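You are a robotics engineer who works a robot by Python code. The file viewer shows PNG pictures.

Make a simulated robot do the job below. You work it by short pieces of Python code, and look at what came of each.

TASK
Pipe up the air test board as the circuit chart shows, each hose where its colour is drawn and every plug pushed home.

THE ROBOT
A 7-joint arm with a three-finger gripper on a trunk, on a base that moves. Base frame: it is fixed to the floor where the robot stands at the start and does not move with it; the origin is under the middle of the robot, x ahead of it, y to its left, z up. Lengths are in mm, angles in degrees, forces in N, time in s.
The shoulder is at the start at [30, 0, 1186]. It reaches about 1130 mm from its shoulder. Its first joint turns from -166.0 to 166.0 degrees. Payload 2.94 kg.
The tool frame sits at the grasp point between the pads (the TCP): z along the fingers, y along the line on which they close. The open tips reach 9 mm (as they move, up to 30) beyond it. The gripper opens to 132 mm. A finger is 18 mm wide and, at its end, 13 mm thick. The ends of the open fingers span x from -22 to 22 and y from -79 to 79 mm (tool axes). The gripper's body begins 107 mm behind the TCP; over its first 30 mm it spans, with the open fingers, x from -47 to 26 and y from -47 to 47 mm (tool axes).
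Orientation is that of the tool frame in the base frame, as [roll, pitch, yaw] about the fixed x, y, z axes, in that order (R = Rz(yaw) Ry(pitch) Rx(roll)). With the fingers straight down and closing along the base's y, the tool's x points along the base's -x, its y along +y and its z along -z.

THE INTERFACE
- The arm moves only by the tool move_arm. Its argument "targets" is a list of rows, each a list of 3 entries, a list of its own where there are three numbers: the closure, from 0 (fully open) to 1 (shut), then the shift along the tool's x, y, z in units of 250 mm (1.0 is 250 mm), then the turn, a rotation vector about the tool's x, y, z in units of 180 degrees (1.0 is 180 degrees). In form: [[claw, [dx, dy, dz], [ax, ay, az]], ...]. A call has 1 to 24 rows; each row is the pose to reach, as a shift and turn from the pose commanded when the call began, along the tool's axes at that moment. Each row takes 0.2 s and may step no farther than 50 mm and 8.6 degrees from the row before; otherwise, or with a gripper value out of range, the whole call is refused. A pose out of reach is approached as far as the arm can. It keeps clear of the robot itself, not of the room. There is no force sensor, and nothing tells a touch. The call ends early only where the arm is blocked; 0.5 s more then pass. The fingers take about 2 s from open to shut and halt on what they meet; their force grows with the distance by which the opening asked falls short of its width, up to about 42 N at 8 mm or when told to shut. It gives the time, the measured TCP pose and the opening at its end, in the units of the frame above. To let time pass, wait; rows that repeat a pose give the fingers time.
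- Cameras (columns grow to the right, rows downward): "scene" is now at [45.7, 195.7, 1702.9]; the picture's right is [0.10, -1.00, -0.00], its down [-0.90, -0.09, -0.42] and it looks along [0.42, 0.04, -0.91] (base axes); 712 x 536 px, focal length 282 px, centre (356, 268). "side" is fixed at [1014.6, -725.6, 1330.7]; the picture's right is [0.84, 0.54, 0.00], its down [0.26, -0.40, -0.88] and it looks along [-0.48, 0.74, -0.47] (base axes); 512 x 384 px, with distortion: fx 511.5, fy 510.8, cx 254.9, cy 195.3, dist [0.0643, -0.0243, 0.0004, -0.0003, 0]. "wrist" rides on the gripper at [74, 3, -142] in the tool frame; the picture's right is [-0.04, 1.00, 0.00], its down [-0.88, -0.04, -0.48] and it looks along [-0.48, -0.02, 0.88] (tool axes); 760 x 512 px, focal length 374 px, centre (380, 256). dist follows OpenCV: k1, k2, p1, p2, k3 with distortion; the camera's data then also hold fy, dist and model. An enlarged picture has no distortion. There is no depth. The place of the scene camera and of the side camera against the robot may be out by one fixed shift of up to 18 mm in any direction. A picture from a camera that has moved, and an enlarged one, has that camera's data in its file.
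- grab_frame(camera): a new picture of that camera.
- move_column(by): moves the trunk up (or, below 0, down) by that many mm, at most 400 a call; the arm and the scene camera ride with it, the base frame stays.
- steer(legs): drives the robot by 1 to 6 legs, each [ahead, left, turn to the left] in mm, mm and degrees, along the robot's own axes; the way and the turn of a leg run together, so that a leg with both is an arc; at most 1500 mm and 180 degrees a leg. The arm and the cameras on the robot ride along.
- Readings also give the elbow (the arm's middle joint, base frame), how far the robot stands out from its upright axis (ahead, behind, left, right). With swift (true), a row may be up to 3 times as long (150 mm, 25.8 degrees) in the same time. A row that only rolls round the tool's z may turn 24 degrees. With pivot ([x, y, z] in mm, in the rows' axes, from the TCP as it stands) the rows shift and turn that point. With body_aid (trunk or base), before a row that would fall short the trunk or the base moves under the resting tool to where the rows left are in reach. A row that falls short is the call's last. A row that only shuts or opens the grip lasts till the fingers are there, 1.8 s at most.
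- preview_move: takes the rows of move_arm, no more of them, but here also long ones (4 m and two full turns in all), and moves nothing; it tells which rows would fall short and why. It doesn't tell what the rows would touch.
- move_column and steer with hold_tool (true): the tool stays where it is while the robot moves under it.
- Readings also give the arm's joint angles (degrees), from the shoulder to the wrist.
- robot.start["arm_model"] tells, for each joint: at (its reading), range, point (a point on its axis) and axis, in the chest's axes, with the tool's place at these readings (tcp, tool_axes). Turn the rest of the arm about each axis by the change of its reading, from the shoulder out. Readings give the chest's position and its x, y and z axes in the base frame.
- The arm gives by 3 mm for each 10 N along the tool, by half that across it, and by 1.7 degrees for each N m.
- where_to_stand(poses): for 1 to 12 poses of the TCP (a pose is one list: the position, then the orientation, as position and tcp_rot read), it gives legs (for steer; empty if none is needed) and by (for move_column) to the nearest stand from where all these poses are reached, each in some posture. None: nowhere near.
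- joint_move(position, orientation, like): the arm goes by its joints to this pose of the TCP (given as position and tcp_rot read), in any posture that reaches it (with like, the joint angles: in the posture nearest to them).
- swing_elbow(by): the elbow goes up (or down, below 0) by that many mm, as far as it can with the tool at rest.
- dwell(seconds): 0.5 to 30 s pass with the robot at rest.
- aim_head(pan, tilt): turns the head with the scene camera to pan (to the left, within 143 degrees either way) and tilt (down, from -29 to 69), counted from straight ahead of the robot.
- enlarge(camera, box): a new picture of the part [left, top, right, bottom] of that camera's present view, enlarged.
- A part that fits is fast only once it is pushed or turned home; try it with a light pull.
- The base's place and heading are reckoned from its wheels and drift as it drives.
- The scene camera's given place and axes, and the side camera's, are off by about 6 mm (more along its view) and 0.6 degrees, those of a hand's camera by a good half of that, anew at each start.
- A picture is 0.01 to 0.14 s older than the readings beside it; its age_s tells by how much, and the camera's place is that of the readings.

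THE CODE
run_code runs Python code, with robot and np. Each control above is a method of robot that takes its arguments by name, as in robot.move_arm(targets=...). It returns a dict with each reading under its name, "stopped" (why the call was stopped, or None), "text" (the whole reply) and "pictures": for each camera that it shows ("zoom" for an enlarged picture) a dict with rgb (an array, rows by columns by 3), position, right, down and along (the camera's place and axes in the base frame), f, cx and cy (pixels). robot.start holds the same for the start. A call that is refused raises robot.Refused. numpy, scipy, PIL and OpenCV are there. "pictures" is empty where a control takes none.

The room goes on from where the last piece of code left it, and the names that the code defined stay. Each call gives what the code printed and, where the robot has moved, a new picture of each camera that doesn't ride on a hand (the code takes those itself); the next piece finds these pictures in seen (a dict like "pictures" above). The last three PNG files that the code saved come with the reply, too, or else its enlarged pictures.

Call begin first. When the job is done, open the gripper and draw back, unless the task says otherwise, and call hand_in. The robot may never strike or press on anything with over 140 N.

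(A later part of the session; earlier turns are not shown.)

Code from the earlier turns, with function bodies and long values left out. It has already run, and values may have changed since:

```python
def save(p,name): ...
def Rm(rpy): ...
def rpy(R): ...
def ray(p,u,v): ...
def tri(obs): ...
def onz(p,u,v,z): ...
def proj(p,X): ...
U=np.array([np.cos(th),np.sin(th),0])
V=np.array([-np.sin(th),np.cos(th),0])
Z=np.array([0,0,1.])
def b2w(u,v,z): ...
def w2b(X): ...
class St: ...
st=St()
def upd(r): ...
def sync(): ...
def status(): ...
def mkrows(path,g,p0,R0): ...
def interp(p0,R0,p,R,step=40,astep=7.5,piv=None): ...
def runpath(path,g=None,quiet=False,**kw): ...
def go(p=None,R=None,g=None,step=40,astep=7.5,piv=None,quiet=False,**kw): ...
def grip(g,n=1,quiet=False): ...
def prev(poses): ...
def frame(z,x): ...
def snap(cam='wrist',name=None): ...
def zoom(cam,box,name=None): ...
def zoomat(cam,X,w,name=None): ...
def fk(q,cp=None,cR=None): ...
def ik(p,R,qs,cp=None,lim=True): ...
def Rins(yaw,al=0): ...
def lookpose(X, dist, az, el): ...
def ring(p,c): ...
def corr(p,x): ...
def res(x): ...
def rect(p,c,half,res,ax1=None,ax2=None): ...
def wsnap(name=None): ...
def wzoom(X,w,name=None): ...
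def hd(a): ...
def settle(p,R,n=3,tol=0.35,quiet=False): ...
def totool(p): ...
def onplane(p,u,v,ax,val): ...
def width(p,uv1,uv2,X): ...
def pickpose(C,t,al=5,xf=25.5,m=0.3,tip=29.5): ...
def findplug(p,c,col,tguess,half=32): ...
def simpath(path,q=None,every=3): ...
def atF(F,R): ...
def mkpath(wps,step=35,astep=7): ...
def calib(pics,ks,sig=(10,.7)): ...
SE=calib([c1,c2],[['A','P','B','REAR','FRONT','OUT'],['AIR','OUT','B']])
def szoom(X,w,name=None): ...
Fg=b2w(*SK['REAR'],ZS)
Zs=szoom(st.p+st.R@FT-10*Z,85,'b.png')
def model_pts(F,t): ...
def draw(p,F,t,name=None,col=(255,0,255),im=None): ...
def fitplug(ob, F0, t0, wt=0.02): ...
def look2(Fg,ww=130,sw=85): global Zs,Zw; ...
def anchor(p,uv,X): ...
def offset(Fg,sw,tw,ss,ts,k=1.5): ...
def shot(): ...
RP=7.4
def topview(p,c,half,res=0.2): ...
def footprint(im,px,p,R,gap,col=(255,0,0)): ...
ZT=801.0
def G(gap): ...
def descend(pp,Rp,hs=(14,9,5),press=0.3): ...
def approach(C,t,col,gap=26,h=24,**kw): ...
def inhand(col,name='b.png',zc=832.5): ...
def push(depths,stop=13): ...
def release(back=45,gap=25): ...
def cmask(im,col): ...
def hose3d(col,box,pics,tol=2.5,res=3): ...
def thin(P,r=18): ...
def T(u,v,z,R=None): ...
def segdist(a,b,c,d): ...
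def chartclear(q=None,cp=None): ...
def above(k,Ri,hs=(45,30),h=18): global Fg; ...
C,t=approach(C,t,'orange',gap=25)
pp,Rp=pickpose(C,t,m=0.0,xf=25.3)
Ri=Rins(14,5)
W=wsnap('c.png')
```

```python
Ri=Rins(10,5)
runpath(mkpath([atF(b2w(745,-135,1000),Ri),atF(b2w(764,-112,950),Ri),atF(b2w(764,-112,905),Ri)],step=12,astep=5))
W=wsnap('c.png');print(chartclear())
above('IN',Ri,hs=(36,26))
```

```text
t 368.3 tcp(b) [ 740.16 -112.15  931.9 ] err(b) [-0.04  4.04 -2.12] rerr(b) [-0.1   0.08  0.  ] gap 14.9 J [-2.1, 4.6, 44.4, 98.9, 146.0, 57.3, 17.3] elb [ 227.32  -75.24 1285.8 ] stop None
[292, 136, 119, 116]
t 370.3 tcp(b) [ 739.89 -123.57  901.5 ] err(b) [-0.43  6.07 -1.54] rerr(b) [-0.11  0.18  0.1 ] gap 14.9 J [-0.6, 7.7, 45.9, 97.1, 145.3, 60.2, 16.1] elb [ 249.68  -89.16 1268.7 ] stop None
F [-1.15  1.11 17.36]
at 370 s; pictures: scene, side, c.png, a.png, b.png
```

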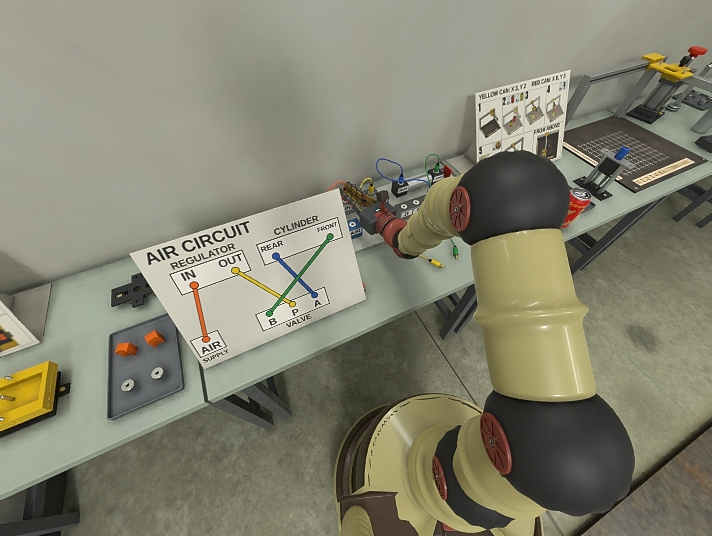

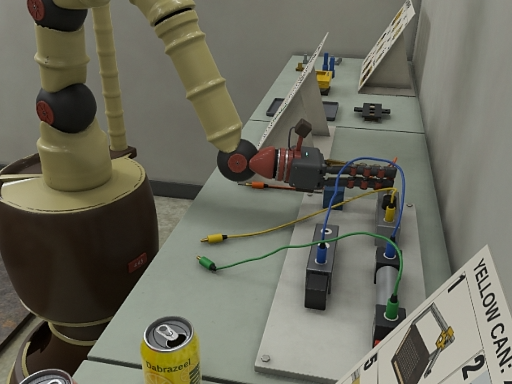

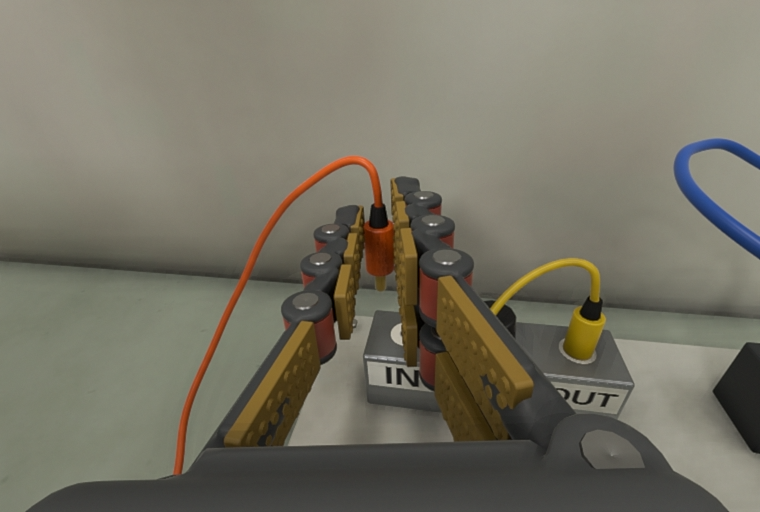

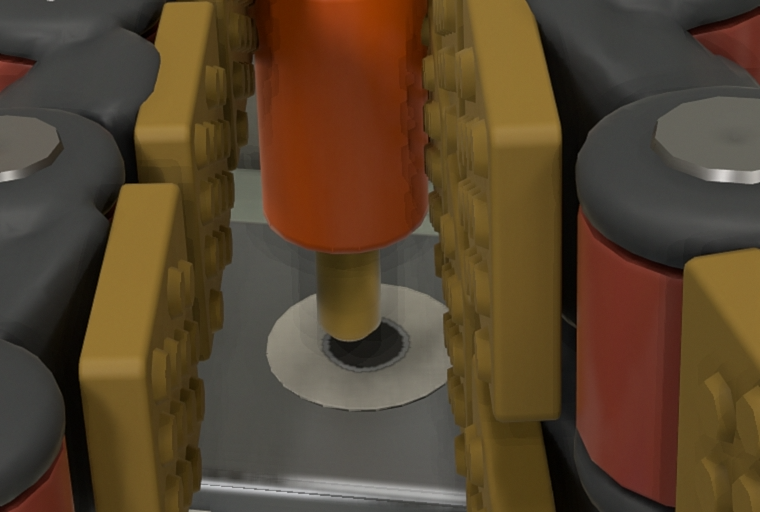

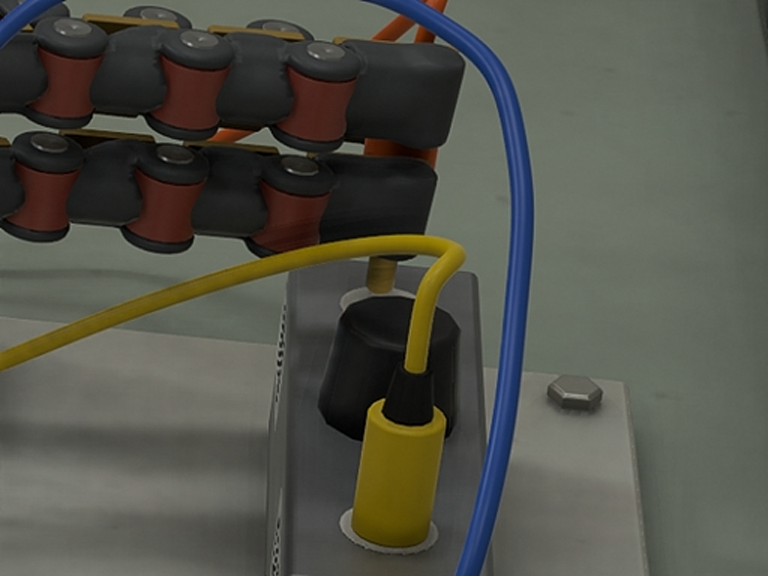

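```python
ss=proj(Zs,Fg)*1.5;print(ss,proj(Zs,Fg-9.5*U)*1.5)
d=offset(Fg,(365,344),(349,312),ss,(380,281))
go(st.cp-d*[1,1,0]-(d[2]-4)*Z)
o1=st.p-st.cp; cz0=st.cp[2]; off0=o1
push([3,6,9,12],stop=6)
look2(Fg)
```

```text
[386.27 306.61] [340.63 301.95]
tip ball rel. to port [-1.99  0.99  5.38] [0.06, 0.06]
t 370.9 tcp(b) [ 742.51 -123.68  900.9 ] err(b) [ 0.21  6.93 -0.76] rerr(b) [-0.1   0.19 -0.1 ] gap 14.9 J [-0.6, 8.0, 45.8, 96.8, 145.3, 60.1, 16.1] elb [ 248.96  -91.67 1266.9 ] stop None
cmd 3 give [-0.3 -1.5 -0.3] rot [-0.1  0.1  0.1] Fz 13.5
cmd 6 give [ 0.3 -2.   0.4] rot [-0.1 -0.   0. ] Fz 11.2
cmd 9 give [ 0.5 -1.6 -1.8] rot [0.  0.2 0.1] Fz 6.0
cmd 12 give [-0.6 -1.1  1.3] rot [0.  0.1 0.1] Fz 6.1
at 373 s; pictures: scene, side, c.png, a.png, b.png
```

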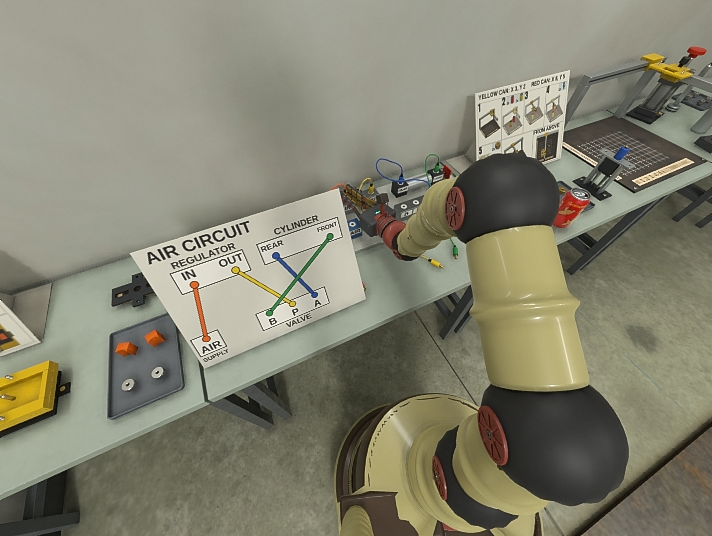

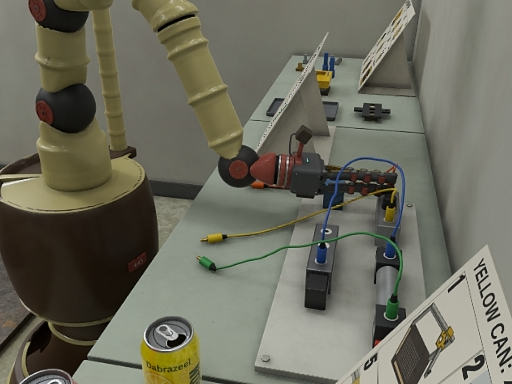

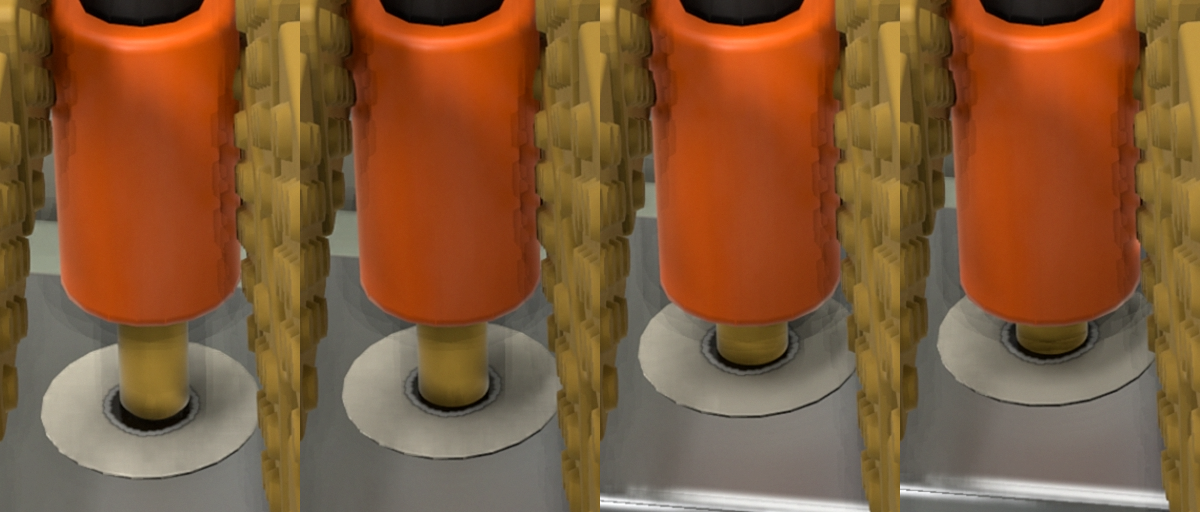

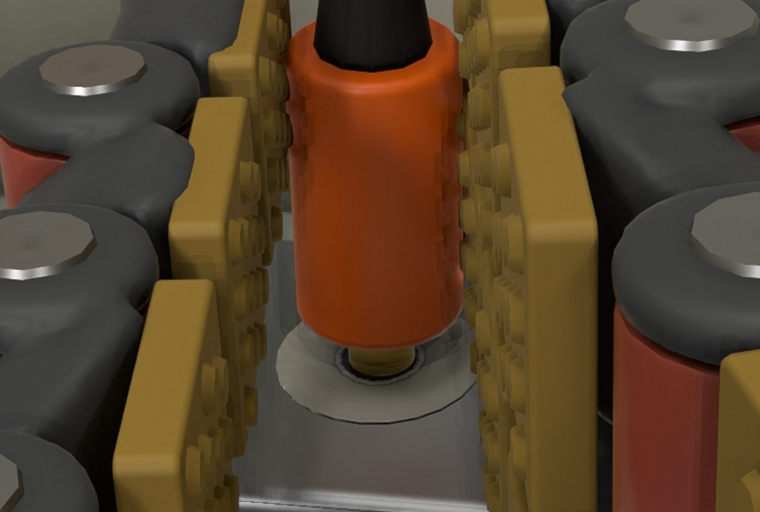

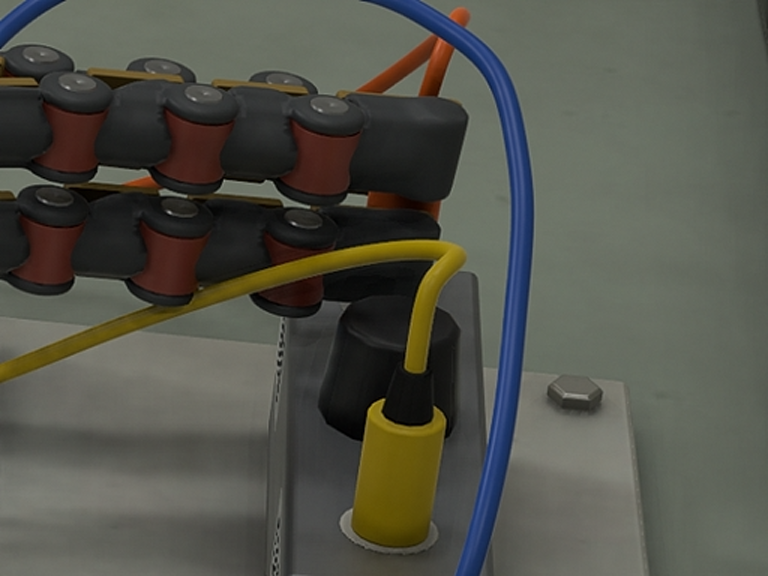

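```python
off0=o1+b2w(0,-1.5,-0.6)
push([15,18,21,23,25,27],stop=10.5)
look2(Fg)
```

```text
cmd 15 give [-0.9 -1.9  4.1] rot [ 0.  -0.1  0.2] Fz 5.4
cmd 18 give [ 0.3 -0.6  5.2] rot [ 0.  -0.5  0.2] Fz 3.7
cmd 21 give [0.3 1.  5.7] rot [ 0.1 -0.6  0.2] Fz 1.2
cmd 23 give [ 0.7 -0.8  6.5] rot [-0.  -0.7  0.1] Fz 0.0
cmd 25 give [ 0.5 -0.8  8.4] rot [-0.  -0.8  0.1] Fz -0.0
cmd 27 give [ 0.4 -0.8 10.2] rot [ 0.1 -1.4  0.3] Fz 0.0
at 376 s; pictures: scene, side, c.png, a.png, b.png
```

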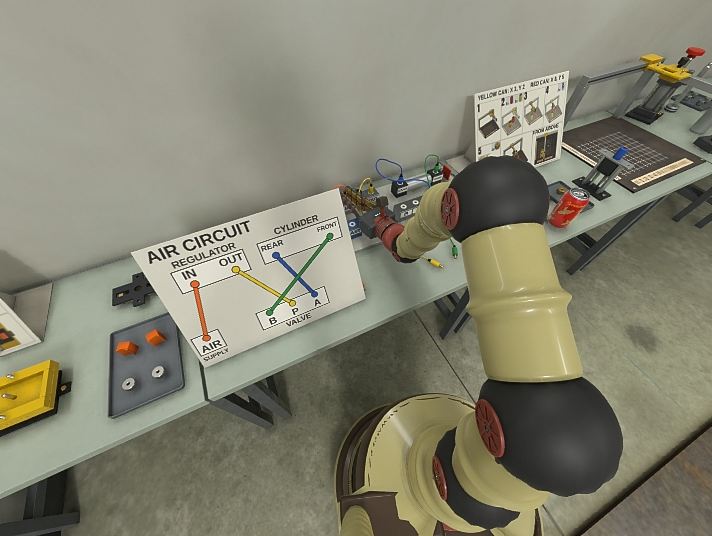

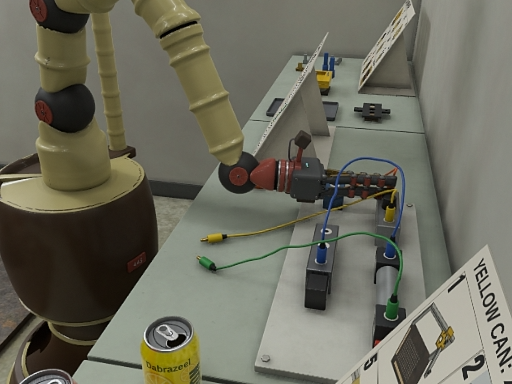

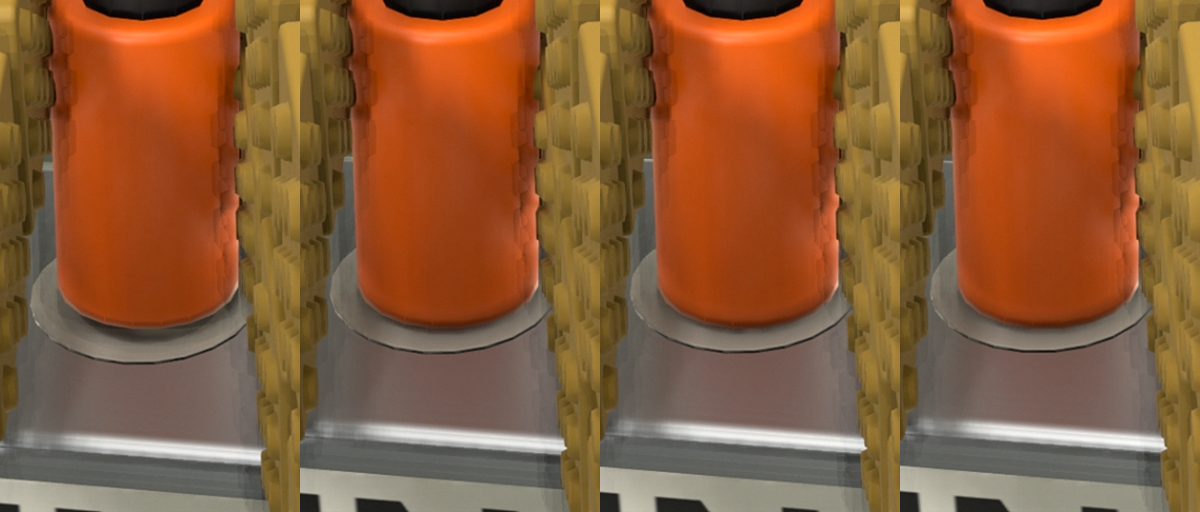

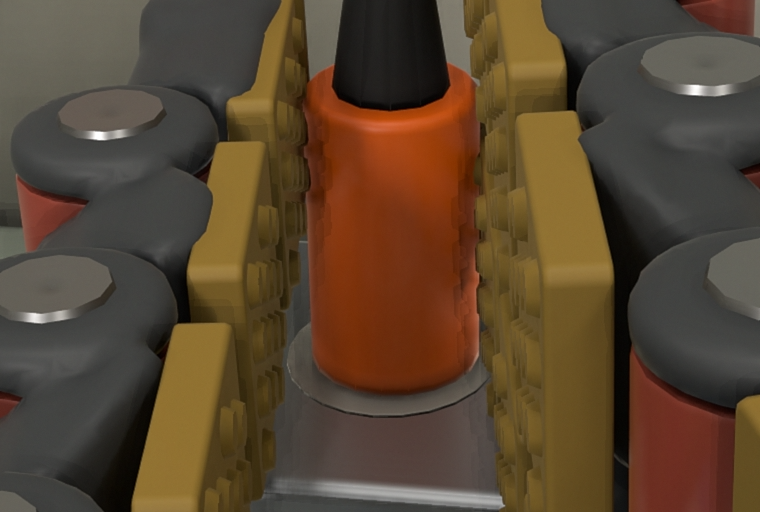

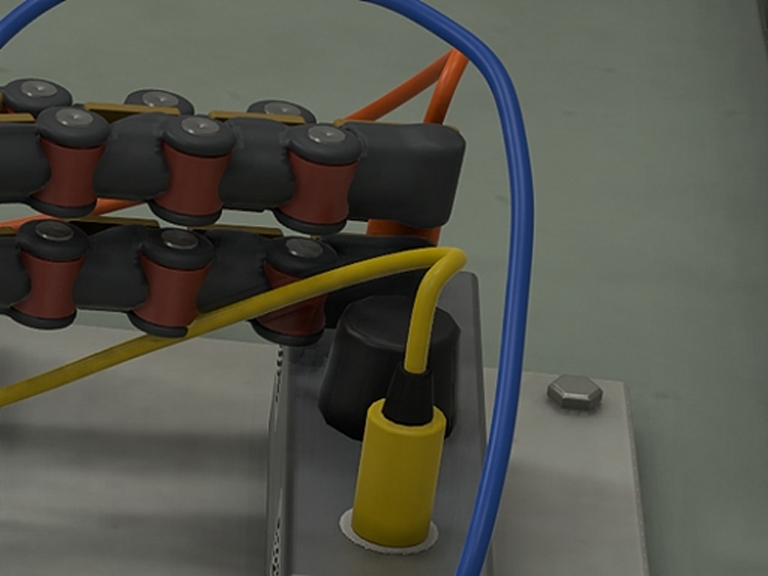

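```python
release(gap=22)
runpath(mkpath([atF(b2w(690,-134,900),Ri),atF(b2w(620,-160,960),Ri)],step=20))
W=wsnap('c.png')
```

```text
pull: rose 0.2 give [ 1.  -0.6 -2.9]
t 379.9 tcp(b) [ 699.72 -134.73  884.7 ] err(b) [ 1.73  3.71 -3.16] rerr(b) [-0.08  0.09 -0.2 ] gap 22.4 J [2.5, 5.3, 48.3, 101.2, 143.3, 64.4, 14.7] elb [ 237.    -97.48 1268.4 ] stop None
t 381.9 tcp(b) [ 598.9  -158.53  986.8 ] err(b) [ 2.7   5.67 -2.22] rerr(b) [-0.03 -0.    0.  ] gap 22.4 J [12.2, -12.1, 42.7, 116.7, 130.3, 62.0, 24.3] elb [ 109.56  -66.44 1335.4 ] stop None
at 382 s; pictures: scene, side, a.png, b.png, c.png
```

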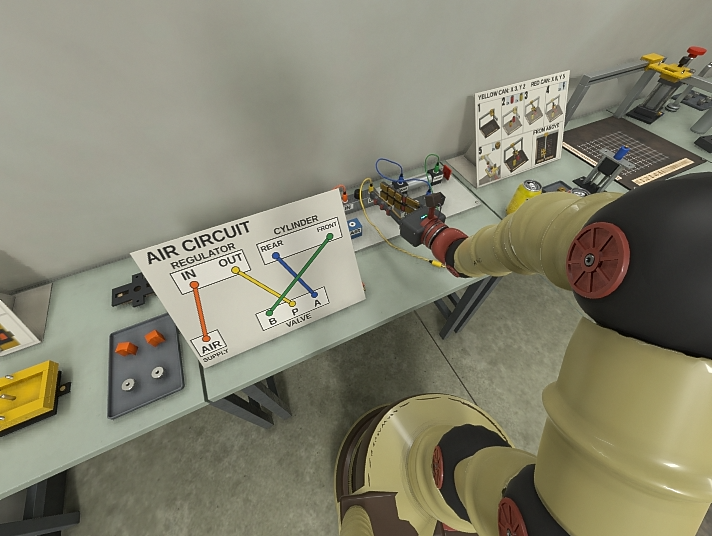

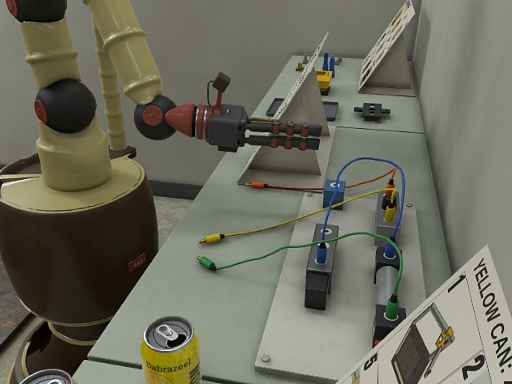

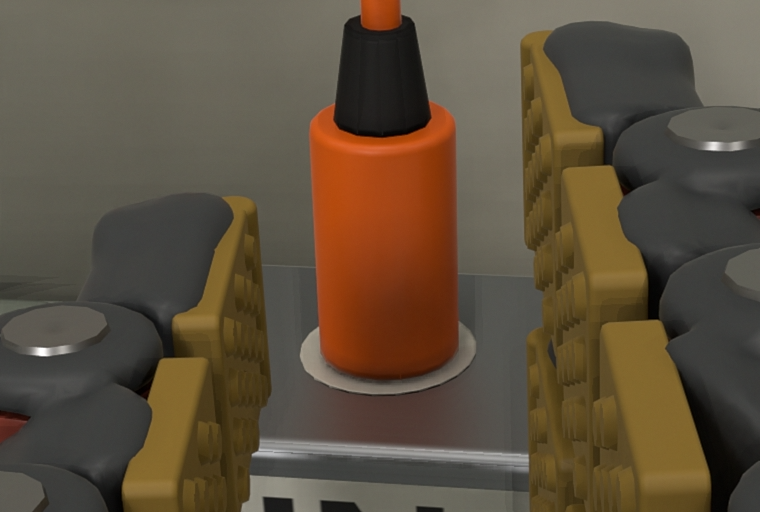

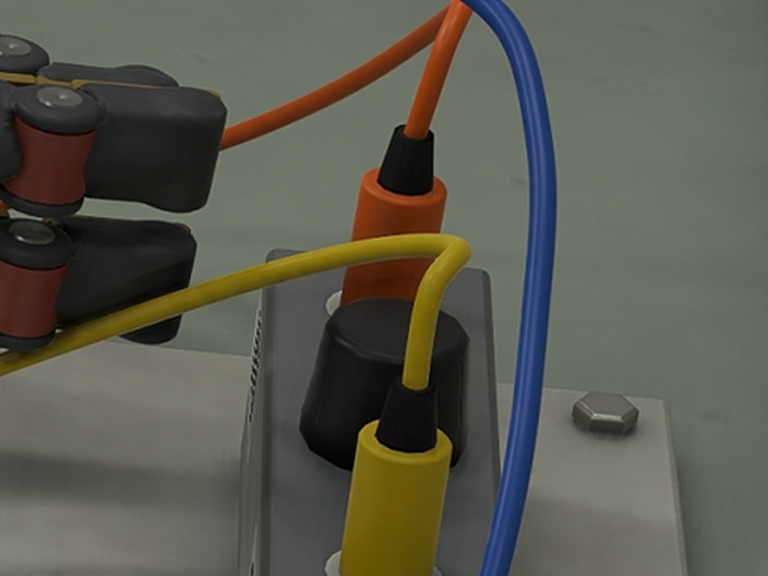

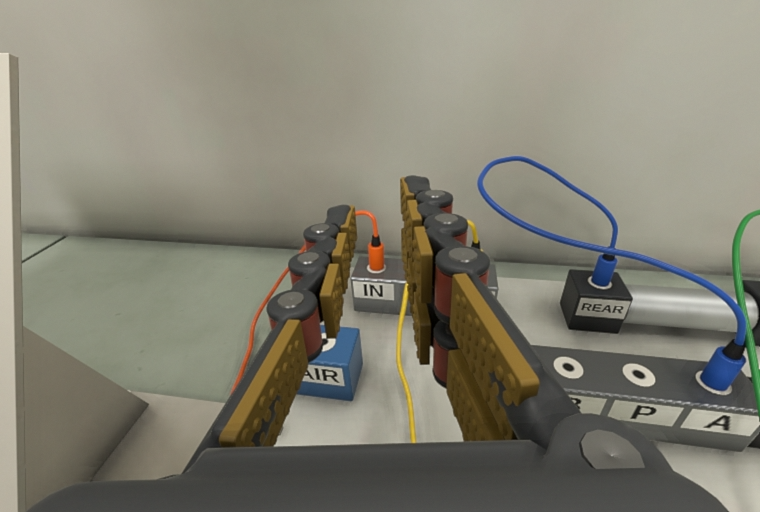

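```python
FT=np.array([-26.,0,26.5])
wps=[atF(b2w(560,-230,980),frame(-Z+0.3*U,V)),(b2w(500,-150,960),frame(-Z+0.25*V,-V*0.5-U))]
path=mkpath(wps)
q=np.array(st.last['joint angles']);mn=[]
for p,R in path:
    q,e=ik(p,R,q);mn.append(chartclear(q))
print(np.min(mn,0),q.round(0))
runpath(path,g=G(60))
W=wsnap('a.png');Za=wzoom(b2w(500,-35,808),260,'b.png');zoom('side',[225,150,345,240],'c.png')
```

```text
[419 252 164 141] [  3.  -9.  39.  82.  13.  74. -54.]
t 389.2 tcp(b) [ 501.48 -144.88  958.6 ] err(b) [ 1.48  5.12 -1.4 ] rerr(b) [-0.15 -0.1  -0.12] gap 60.3 J [2.7, 1.4, 18.1, 96.9, 13.8, 69.3, -54.3] elb [ 136.23  -57.75 1369.6 ] stop None
at 389 s; pictures: scene, side, a.png, b.png, c.png
```

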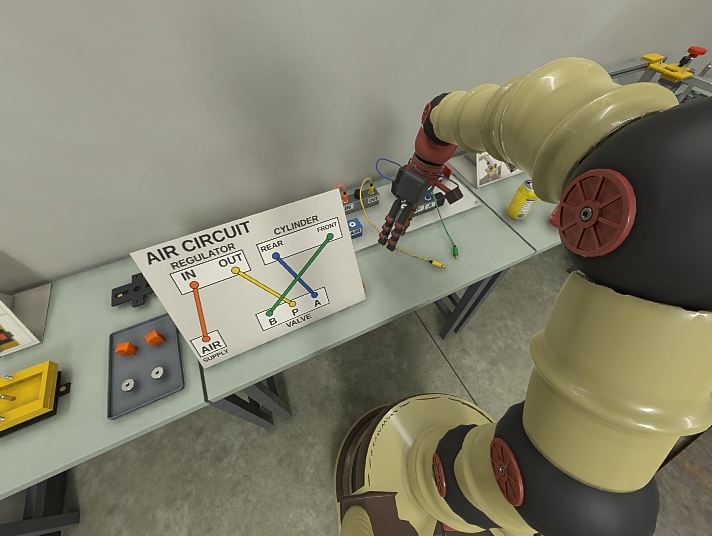

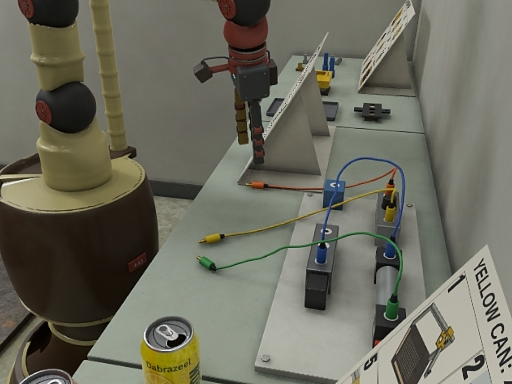

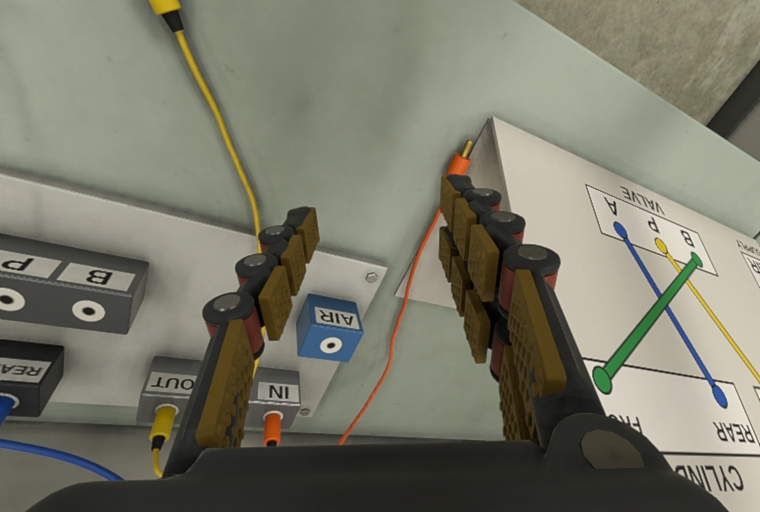

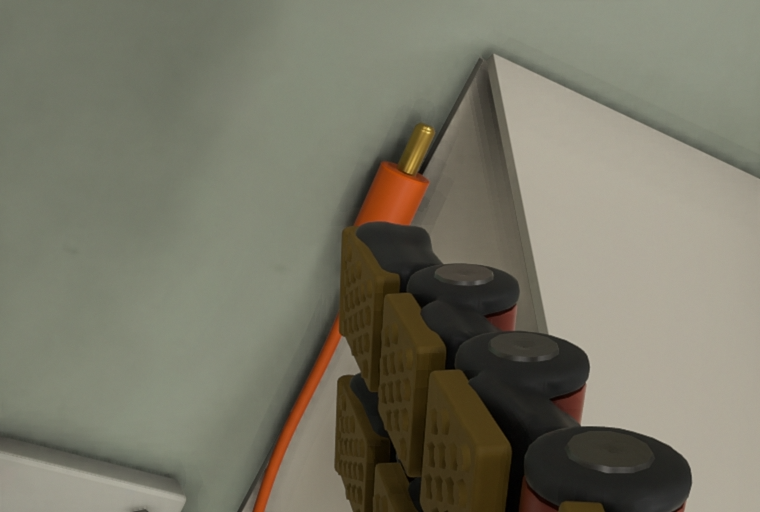

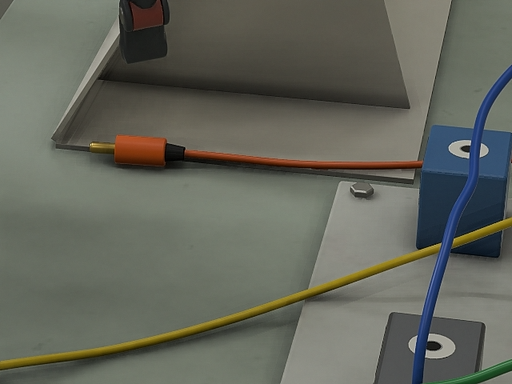

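```python
Rl=frame(-Z+0.47*V,-U)
go(b2w(560,-110,950),Rl,g=G(50));print(chartclear())
W=wsnap('a.png');sd=corr(zoom('side',[225,130,425,280],'b.png'),SE)
Za=wzoom(b2w(570,-25,815),330,'c.png')
P=hose3d('orange',((490,800),(-130,40),(800,950)),[W,sd],tol=1.0,res=2)
print(thin(P,12).round(0))
```

```text
t 391.2 tcp(b) [ 561.66 -107.01  948.  ] err(b) [ 1.66  2.99 -2.  ] rerr(b) [-0.27  0.3  -0.1 ] gap 50.1 J [1.2, 10.8, 17.0, 89.5, 24.1, 73.9, -30.5] elb [ 196.7   -77.88 1346.5 ] stop None
[369, 223, 122, 160]
[[ 494.  -49.  818.]
 [ 494.  -43.  808.]
 [ 495.  -34.  804.]
 [ 497.  -36.  811.]
 [ 497.  -28.  802.]
 [ 501.  -44.  814.]
 [ 504.  -37.  805.]
 [ 510.  -40.  806.]
 [ 517.  -35.  804.]
 [ 526.  -36.  806.]
 [ 530.  -32.  803.]
 [ 539.  -33.  804.]
 [ 545.  -31.  802.]
 [ 547.  -95.  944.]
 [ 547.  -85.  921.]
 [ 548.  -75.  897.]
 [ 552.  -33.  804.]
 [ 554.  -86.  927.]
 [ 555.  -93.  944.]
 [ 556.  -82.  916.]
 [ 556.  -74.  898.]
 [ 555.  -70.  891.]
 [ 560.  -31.  802.]
 [ 558.  -84.  924.]
 [ 565.  -33.  805.]
 [ 572.  -30.  803.]
 [ 580.  -31.  804.]
 [ 584.  -28.  802.]
 [ 593.  -28.  804.]
 [ 599.  -25.  802.]
 [ 606.  -25.  804.]
 [ 611.  -22.  802.]
 [ 618.  -23.  804.]
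 [ 623.  -19.  802.]
 [ 630.  -19.  804.]
 [ 631.  -15.  801.]
 [ 683.  -10.  808.]
 [ 691.   -6.  810.]
 [ 696.   -8.  814.]
 [ 705.   -5.  816.]
 [ 714.   -2.  817.]
 [ 718.   -6.  823.]
 [ 725.   -4.  822.]
 [ 728. -126.  886.]
 [ 729.  -11.  830.]
 [ 734. -120.  886.]
 [ 734.   -9.  829.]
 [ 739.  -16.  836.]
 [ 739. -126.  891.]
 [ 744. -118.  891.]
 [ 744.  -14.  835.]
 [ 745. -126.  895.]
 [ 748.  -22.  845.]
 [ 750. -117.  893.]
 [ 756.  -30.  854.]
 [ 754.  -22.  845.]
 [ 762.  -39.  864.]
 [ 762. -123.  862.]
 [ 762. -123.  877.]
 [ 764. -115.  859.]
 [ 764. -115.  872.]
 [ 767. -118.  878.]
 [ 771.  -32.  854.]
 [ 770.  -48.  875.]
 [ 769.  -11.  826.]
 [ 771.   -5.  818.]
 [ 772.    2.  808.]
 [ 773.    7.  801.]
 [ 771. -120.  867.]
 [ 771. -112.  863.]
 [ 772. -113.  875.]
 [ 775.  -58.  884.]
 [ 774.  -40.  865.]
 [ 770. -125.  878.]
 [ 774.  -27.  847.]
 [ 775.  -68.  892.]
 [ 775.  -35.  857.]
 [ 776.  -48.  875.]
 [ 778.  -62.  888.]
 [ 780.  -15.  829.]
 [ 780.   -8.  821.]
 [ 780.   -1.  811.]
 [ 780.    6.  802.]]
at 391 s; pictures: scene, side, a.png, b.png, c.png
```

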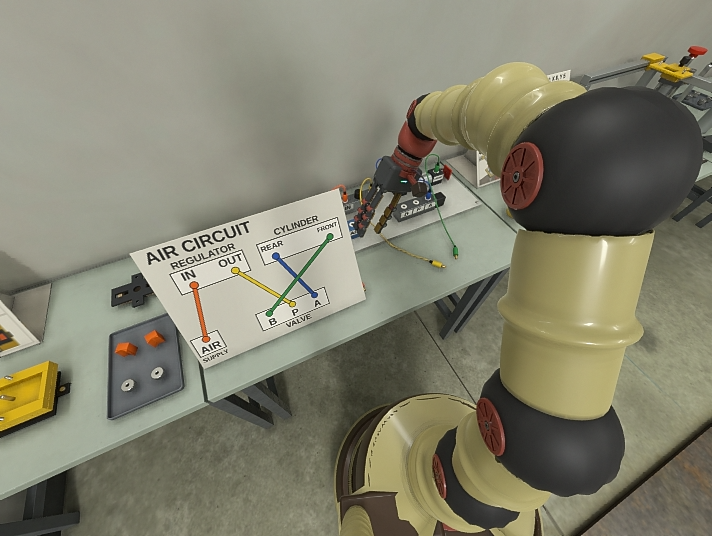

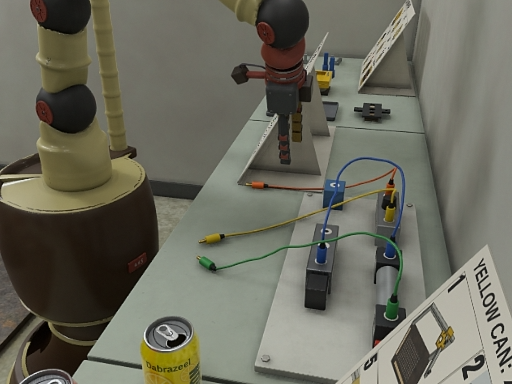

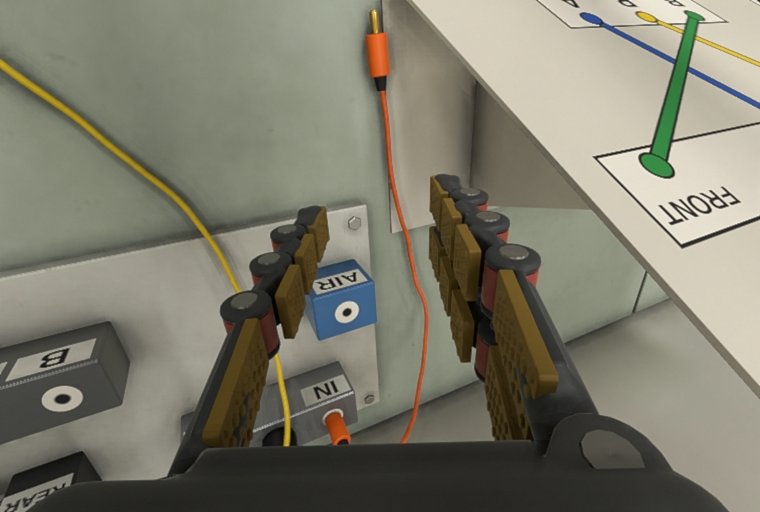

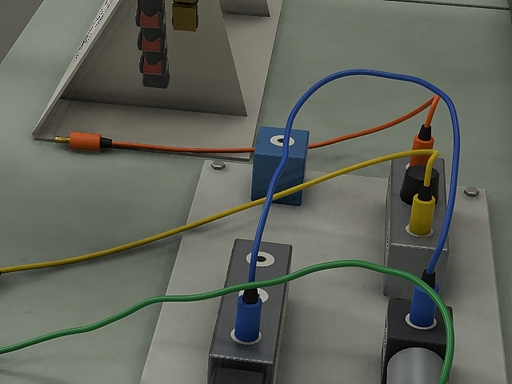

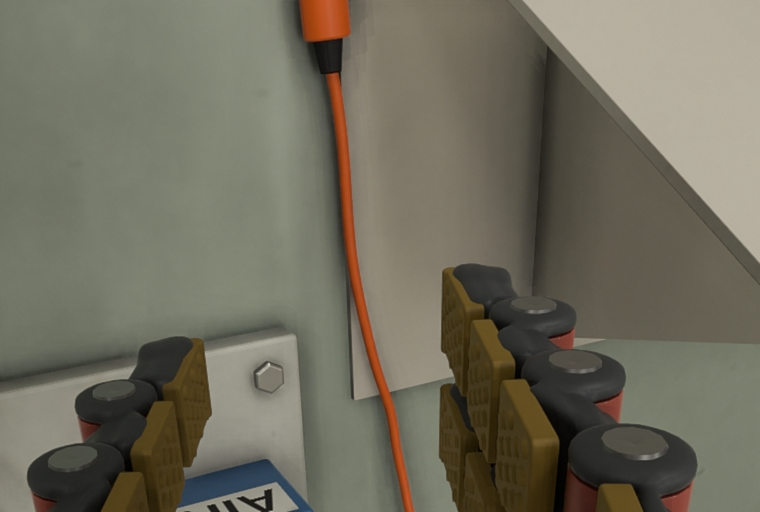

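```python
def Rlean(head,lean):
    return frame(-Z*np.cos(np.radians(lean))+hd(head-90)*np.sin(np.radians(lean)),hd(head))
for lean in (0,12,18):
  Rg=Rlean(188,lean);pg=b2w(705,-5,808)-Rg@[0,0,29.5]
  for dz in (0,150,250):
    cp=np.array(st.last['chest position'])+dz*Z
    q,e=ik(pg,Rg,st.last['joint angles'],cp);print(lean,dz,q.round(0),round(e,1),chartclear(q,cp))
print(st.last['trunk travel left (down, up)'])
```

```text
0 0 [-21.  28.  17.  74.   0.  61.  -8.] 0.0 [210, 85, 119, 87]
0 150 [-21.  38.  18.  78.   0.  46.  -8.] 0.0 [240, 104, 119, 87]
0 250 [-21.  47.  18.  76.   0.  39.  -8.] 0.0 [256, 112, 119, 87]
12 0 [-15.  30.  17.  72.  13.  64. -19.] 0.0 [199, 88, 131, 94]
12 150 [-15.  40.  18.  75.  15.  51. -23.] 0.0 [230, 110, 131, 94]
12 250 [-15.  49.  18.  73.  17.  43. -26.] 0.0 [247, 119, 131, 94]
18 0 [-13.  32.  16.  71.  19.  67. -24.] 0.0 [192, 96, 143, 103]
18 150 [-13.  42.  18.  74.  22.  54. -29.] 0.0 [223, 118, 143, 103]
18 250 [-13.  51.  18.  72.  24.  47. -33.] 0.0 [240, 128, 143, 103]
[-11.0, 529.0]
at 391 s; pictures: none, as the robot has not moved
```

```python
Rg=Rlean(188,12);tipg=b2w(705,-5,808);pg=tipg-Rg@[0,0,29.5]
off=st.p-st.cp
path=mkpath([(b2w(690,-110,990)-off,Rlean(185,18)),(pg-110*Rg[:,2]-off,Rg),(pg-45*Rg[:,2]-off,Rg)],step=20)
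q=np.array(st.last['joint angles']);mn=[]
for p,R in path:
    q,e=ik(p,R,q);mn.append(chartclear(q))
print(np.min(mn,0))
runpath(path,g=G(30));print(chartclear())
Za=wzoom(tipg+8*Z,260,'a.png');sd=corr(zoom('side',[310,140,410,215],'b.png'),SE)
P=hose3d('orange',((670,750),(-40,20),(800,850)),[Za,sd],tol=0.6,res=1.5)
print(thin(P,8).round(0))
```

```text
[225 123 126  66]
t 394.9 tcp(b) [705.49 -18.83 881.2 ] err(b) [-0.01  4.5  -1.67] rerr(b) [-0.21  0.07 -0.1 ] gap 30.6 J [-15.0, 28.3, 14.7, 71.3, 12.4, 68.7, -18.1] elb [ 315.07  -37.75 1278.1 ] stop None
[228, 121, 126, 71]
[[682. -12. 810.]
 [687. -10. 810.]
 [690. -10. 813.]
 [695.  -7. 812.]
 [698.  -8. 815.]
 [702.  -6. 814.]
 [707.  -6. 817.]
 [708. -12. 850.]
 [710.  -3. 815.]
 [714.  -6. 821.]
 [717.  -4. 819.]
 [722.  -8. 825.]
 [724.  -5. 822.]
 [729. -11. 829.]
 [736. -15. 834.]
 [737. -12. 831.]
 [742. -18. 839.]
 [740. -13. 833.]
 [746. -22. 843.]
 [746. -18. 839.]]
at 395 s; pictures: scene, side, a.png, b.png
```

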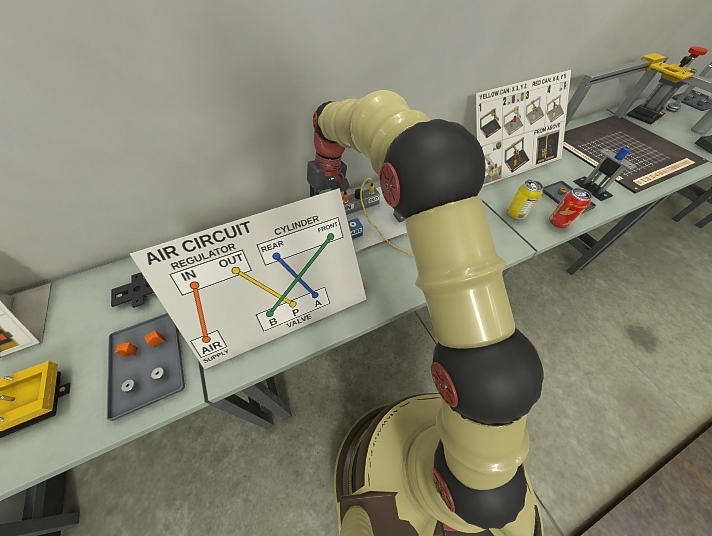

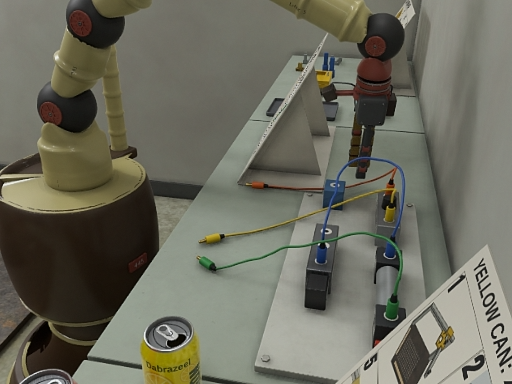

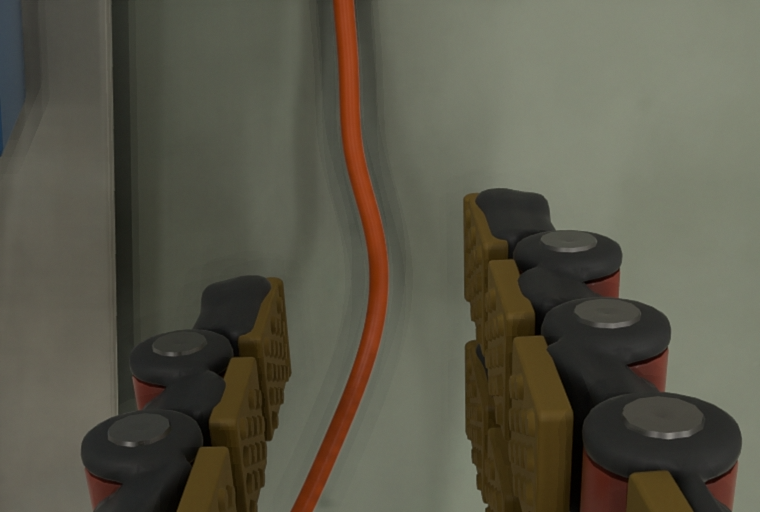

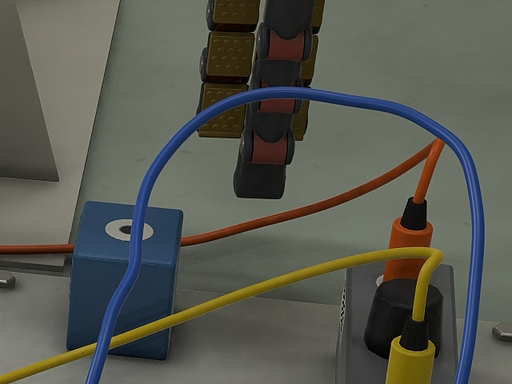

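```python
tipg=b2w(699,-6,808);pg=tipg-Rg@[0,0,29.5]
grip(G(22),1,quiet=True)
go(pg-20*Rg[:,2]-(st.p-st.cp),Rg,quiet=True);go(pg-(st.p-st.cp),Rg,step=8)
grip(1.0,3)
Za=wzoom(tipg+8*Z,260,'a.png')
off=st.p-st.cp
pv=np.array([0,0,22.])
def H(u,v,z,head,lean=8):
    R=Rlean(head,lean);return b2w(u,v,z)-off-R@pv,R
FT=pv
runpath(mkpath([H(700,-15,830,195,12),H(705,-45,875,205)],step=8,astep=3))
print(chartclear())
W=wsnap('b.png');zoom('side',[180,130,420,310],'c.png')
```

```text
t 398.2 tcp(b) [699.48 -10.85 838.  ] err(b) [ 0.52  3.67 -0.75] rerr(b) [-0.21  0.07 -0.1 ] gap 22.4 J [-15.6, 28.4, 17.2, 73.7, 12.8, 63.6, -18.7] elb [ 322.31  -33.18 1271.7 ] stop None
t 399.7 tcp(b) [699.53 -10.44 837.5 ] err(b) [ 0.56  4.08 -1.25] rerr(b) [-0.32  0.16 -0.1 ] gap 2.0 J [-15.6, 28.5, 17.2, 73.7, 12.8, 63.7, -18.6] elb [ 324.61  -31.58 1272.5 ] stop None
t 402.1 tcp(b) [706.02 -49.95 896.3 ] err(b) [ 0.29  1.91 -1.73] rerr(b) [-0.13  0.27 -0.3 ] gap 1.7 J [-14.4, 29.3, 13.5, 68.6, 7.0, 72.8, -33.1] elb [ 316.73  -41.35 1280.6 ] stop None
[232, 139, 133, 92]
at 403 s; pictures: scene, side, a.png, b.png, c.png
```

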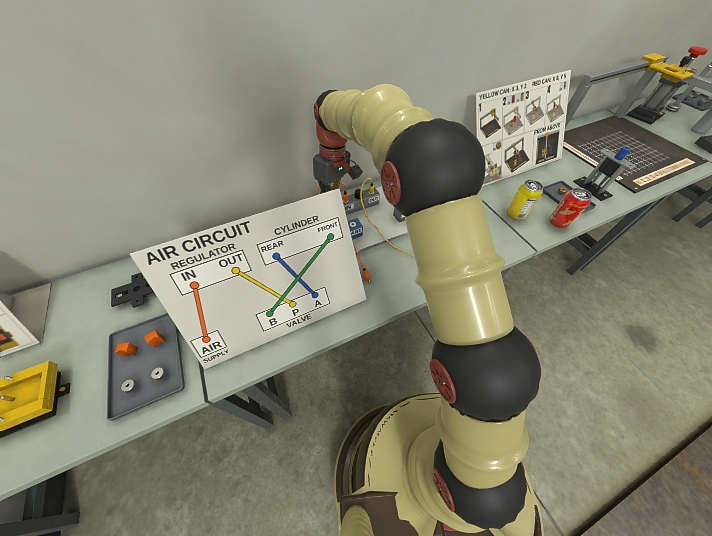

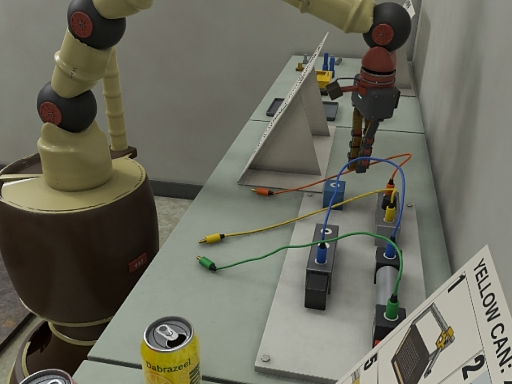

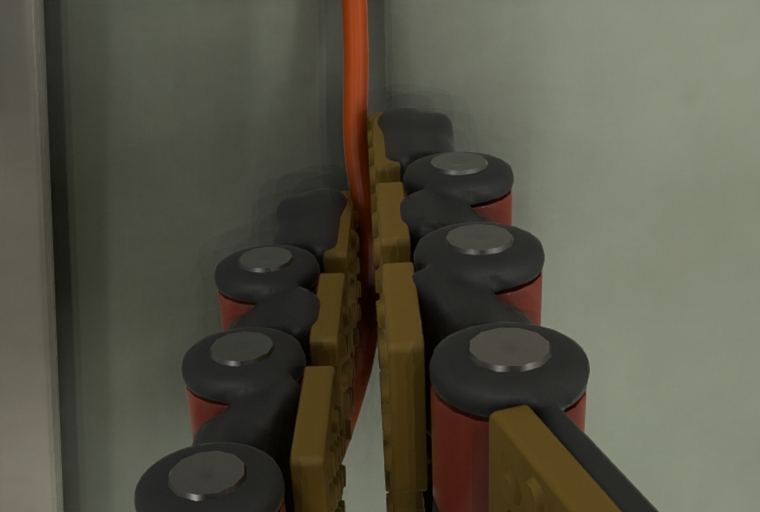

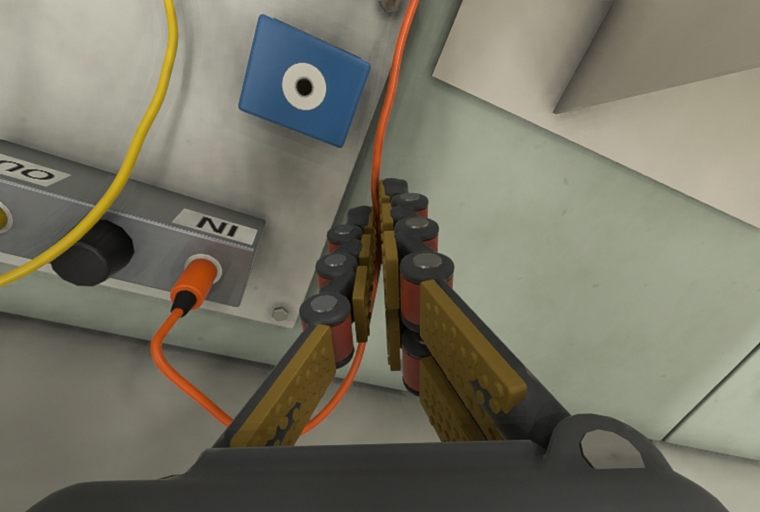

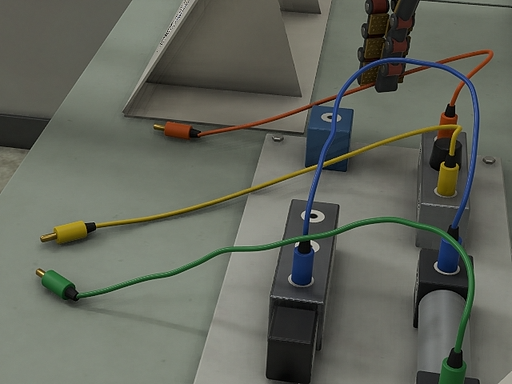

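```python
runpath(mkpath([H(700,-50,900,205,4),H(690,-132,905,200,0),H(706,-134,875,195,0),H(710,-132,848,192,0)],step=8,astep=3))
print(chartclear())
W=wsnap('a.png');zoom('side',[180,130,420,310],'b.png')
```

```text
t 408.2 tcp(b) [ 709.26 -131.43  869.8 ] err(b) [-0.18  4.65 -1.45] rerr(b) [-0.16  0.27  0.1 ] gap 2.1 J [-10.2, 28.9, 15.4, 69.9, -0.2, 65.8, -22.0] elb [ 313.79  -61.7  1275.8 ] stop None
[230, 140, 158, 135]
at 409 s; pictures: scene, side, a.png, b.png
```

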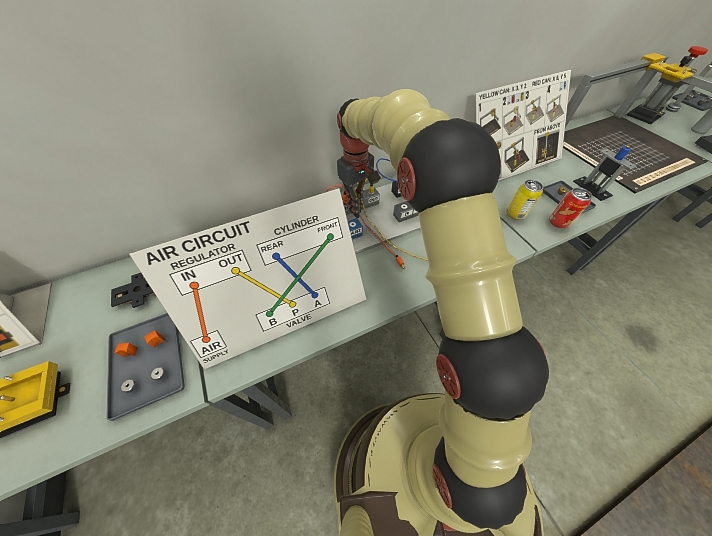

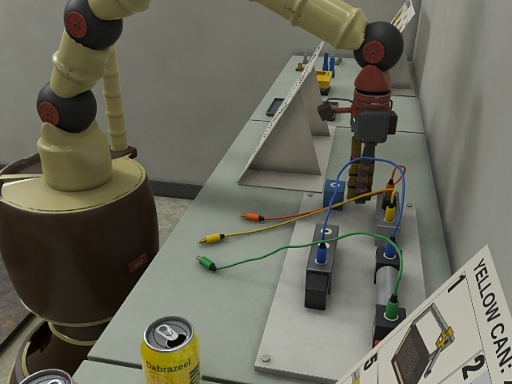

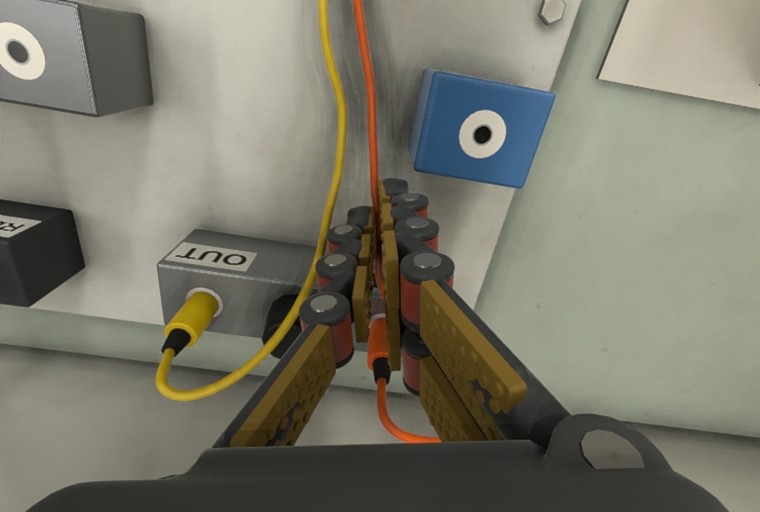

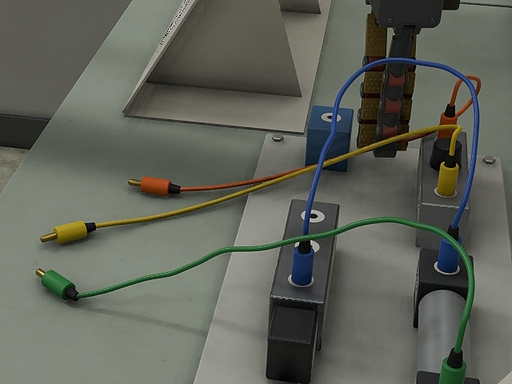

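```python
go(st.cp-6*Z,quiet=True)
grip(G(18),2)
go(st.cp+90*Z,step=12)
FT=np.array([-26.,0,26.5])
runpath(mkpath([(b2w(600,-170,990),frame(-Z,hd(180))),(b2w(520,-180,950),frame(-Z,hd(170)))],step=25))
W=wsnap('a.png');zoom('side',[180,130,420,310],'b.png')
```

```text
t 410.8 tcp(b) [ 710.38 -130.99  864.3 ] err(b) [ 0.94  5.09 -0.95] rerr(b) [-0.26  0.25  0.1 ] gap 18.0 J [-10.2, 28.9, 15.8, 70.2, -0.2, 65.1, -21.9] elb [ 319.78  -62.21 1274.1 ] stop None
t 412.9 tcp(b) [ 710.93 -131.52  952.7 ] err(b) [ 1.49  4.57 -2.55] rerr(b) [-0.26  0.25  0.1 ] gap 18.0 J [-10.2, 27.8, 11.3, 65.9, -0.2, 74.9, -22.0] elb [ 302.04  -57.99 1293.9 ] stop None
t 415.3 tcp(b) [ 520.3 -175.3  947.6] err(b) [ 0.3  4.7 -2.4] rerr(b) [0.23 0.16 0.1 ] gap 18.0 J [-1.6, 1.7, 19.6, 95.0, 0.1, 63.7, -9.0] elb [ 149.63  -48.31 1366.2 ] stop None
at 415 s; pictures: scene, side, a.png, b.png
```

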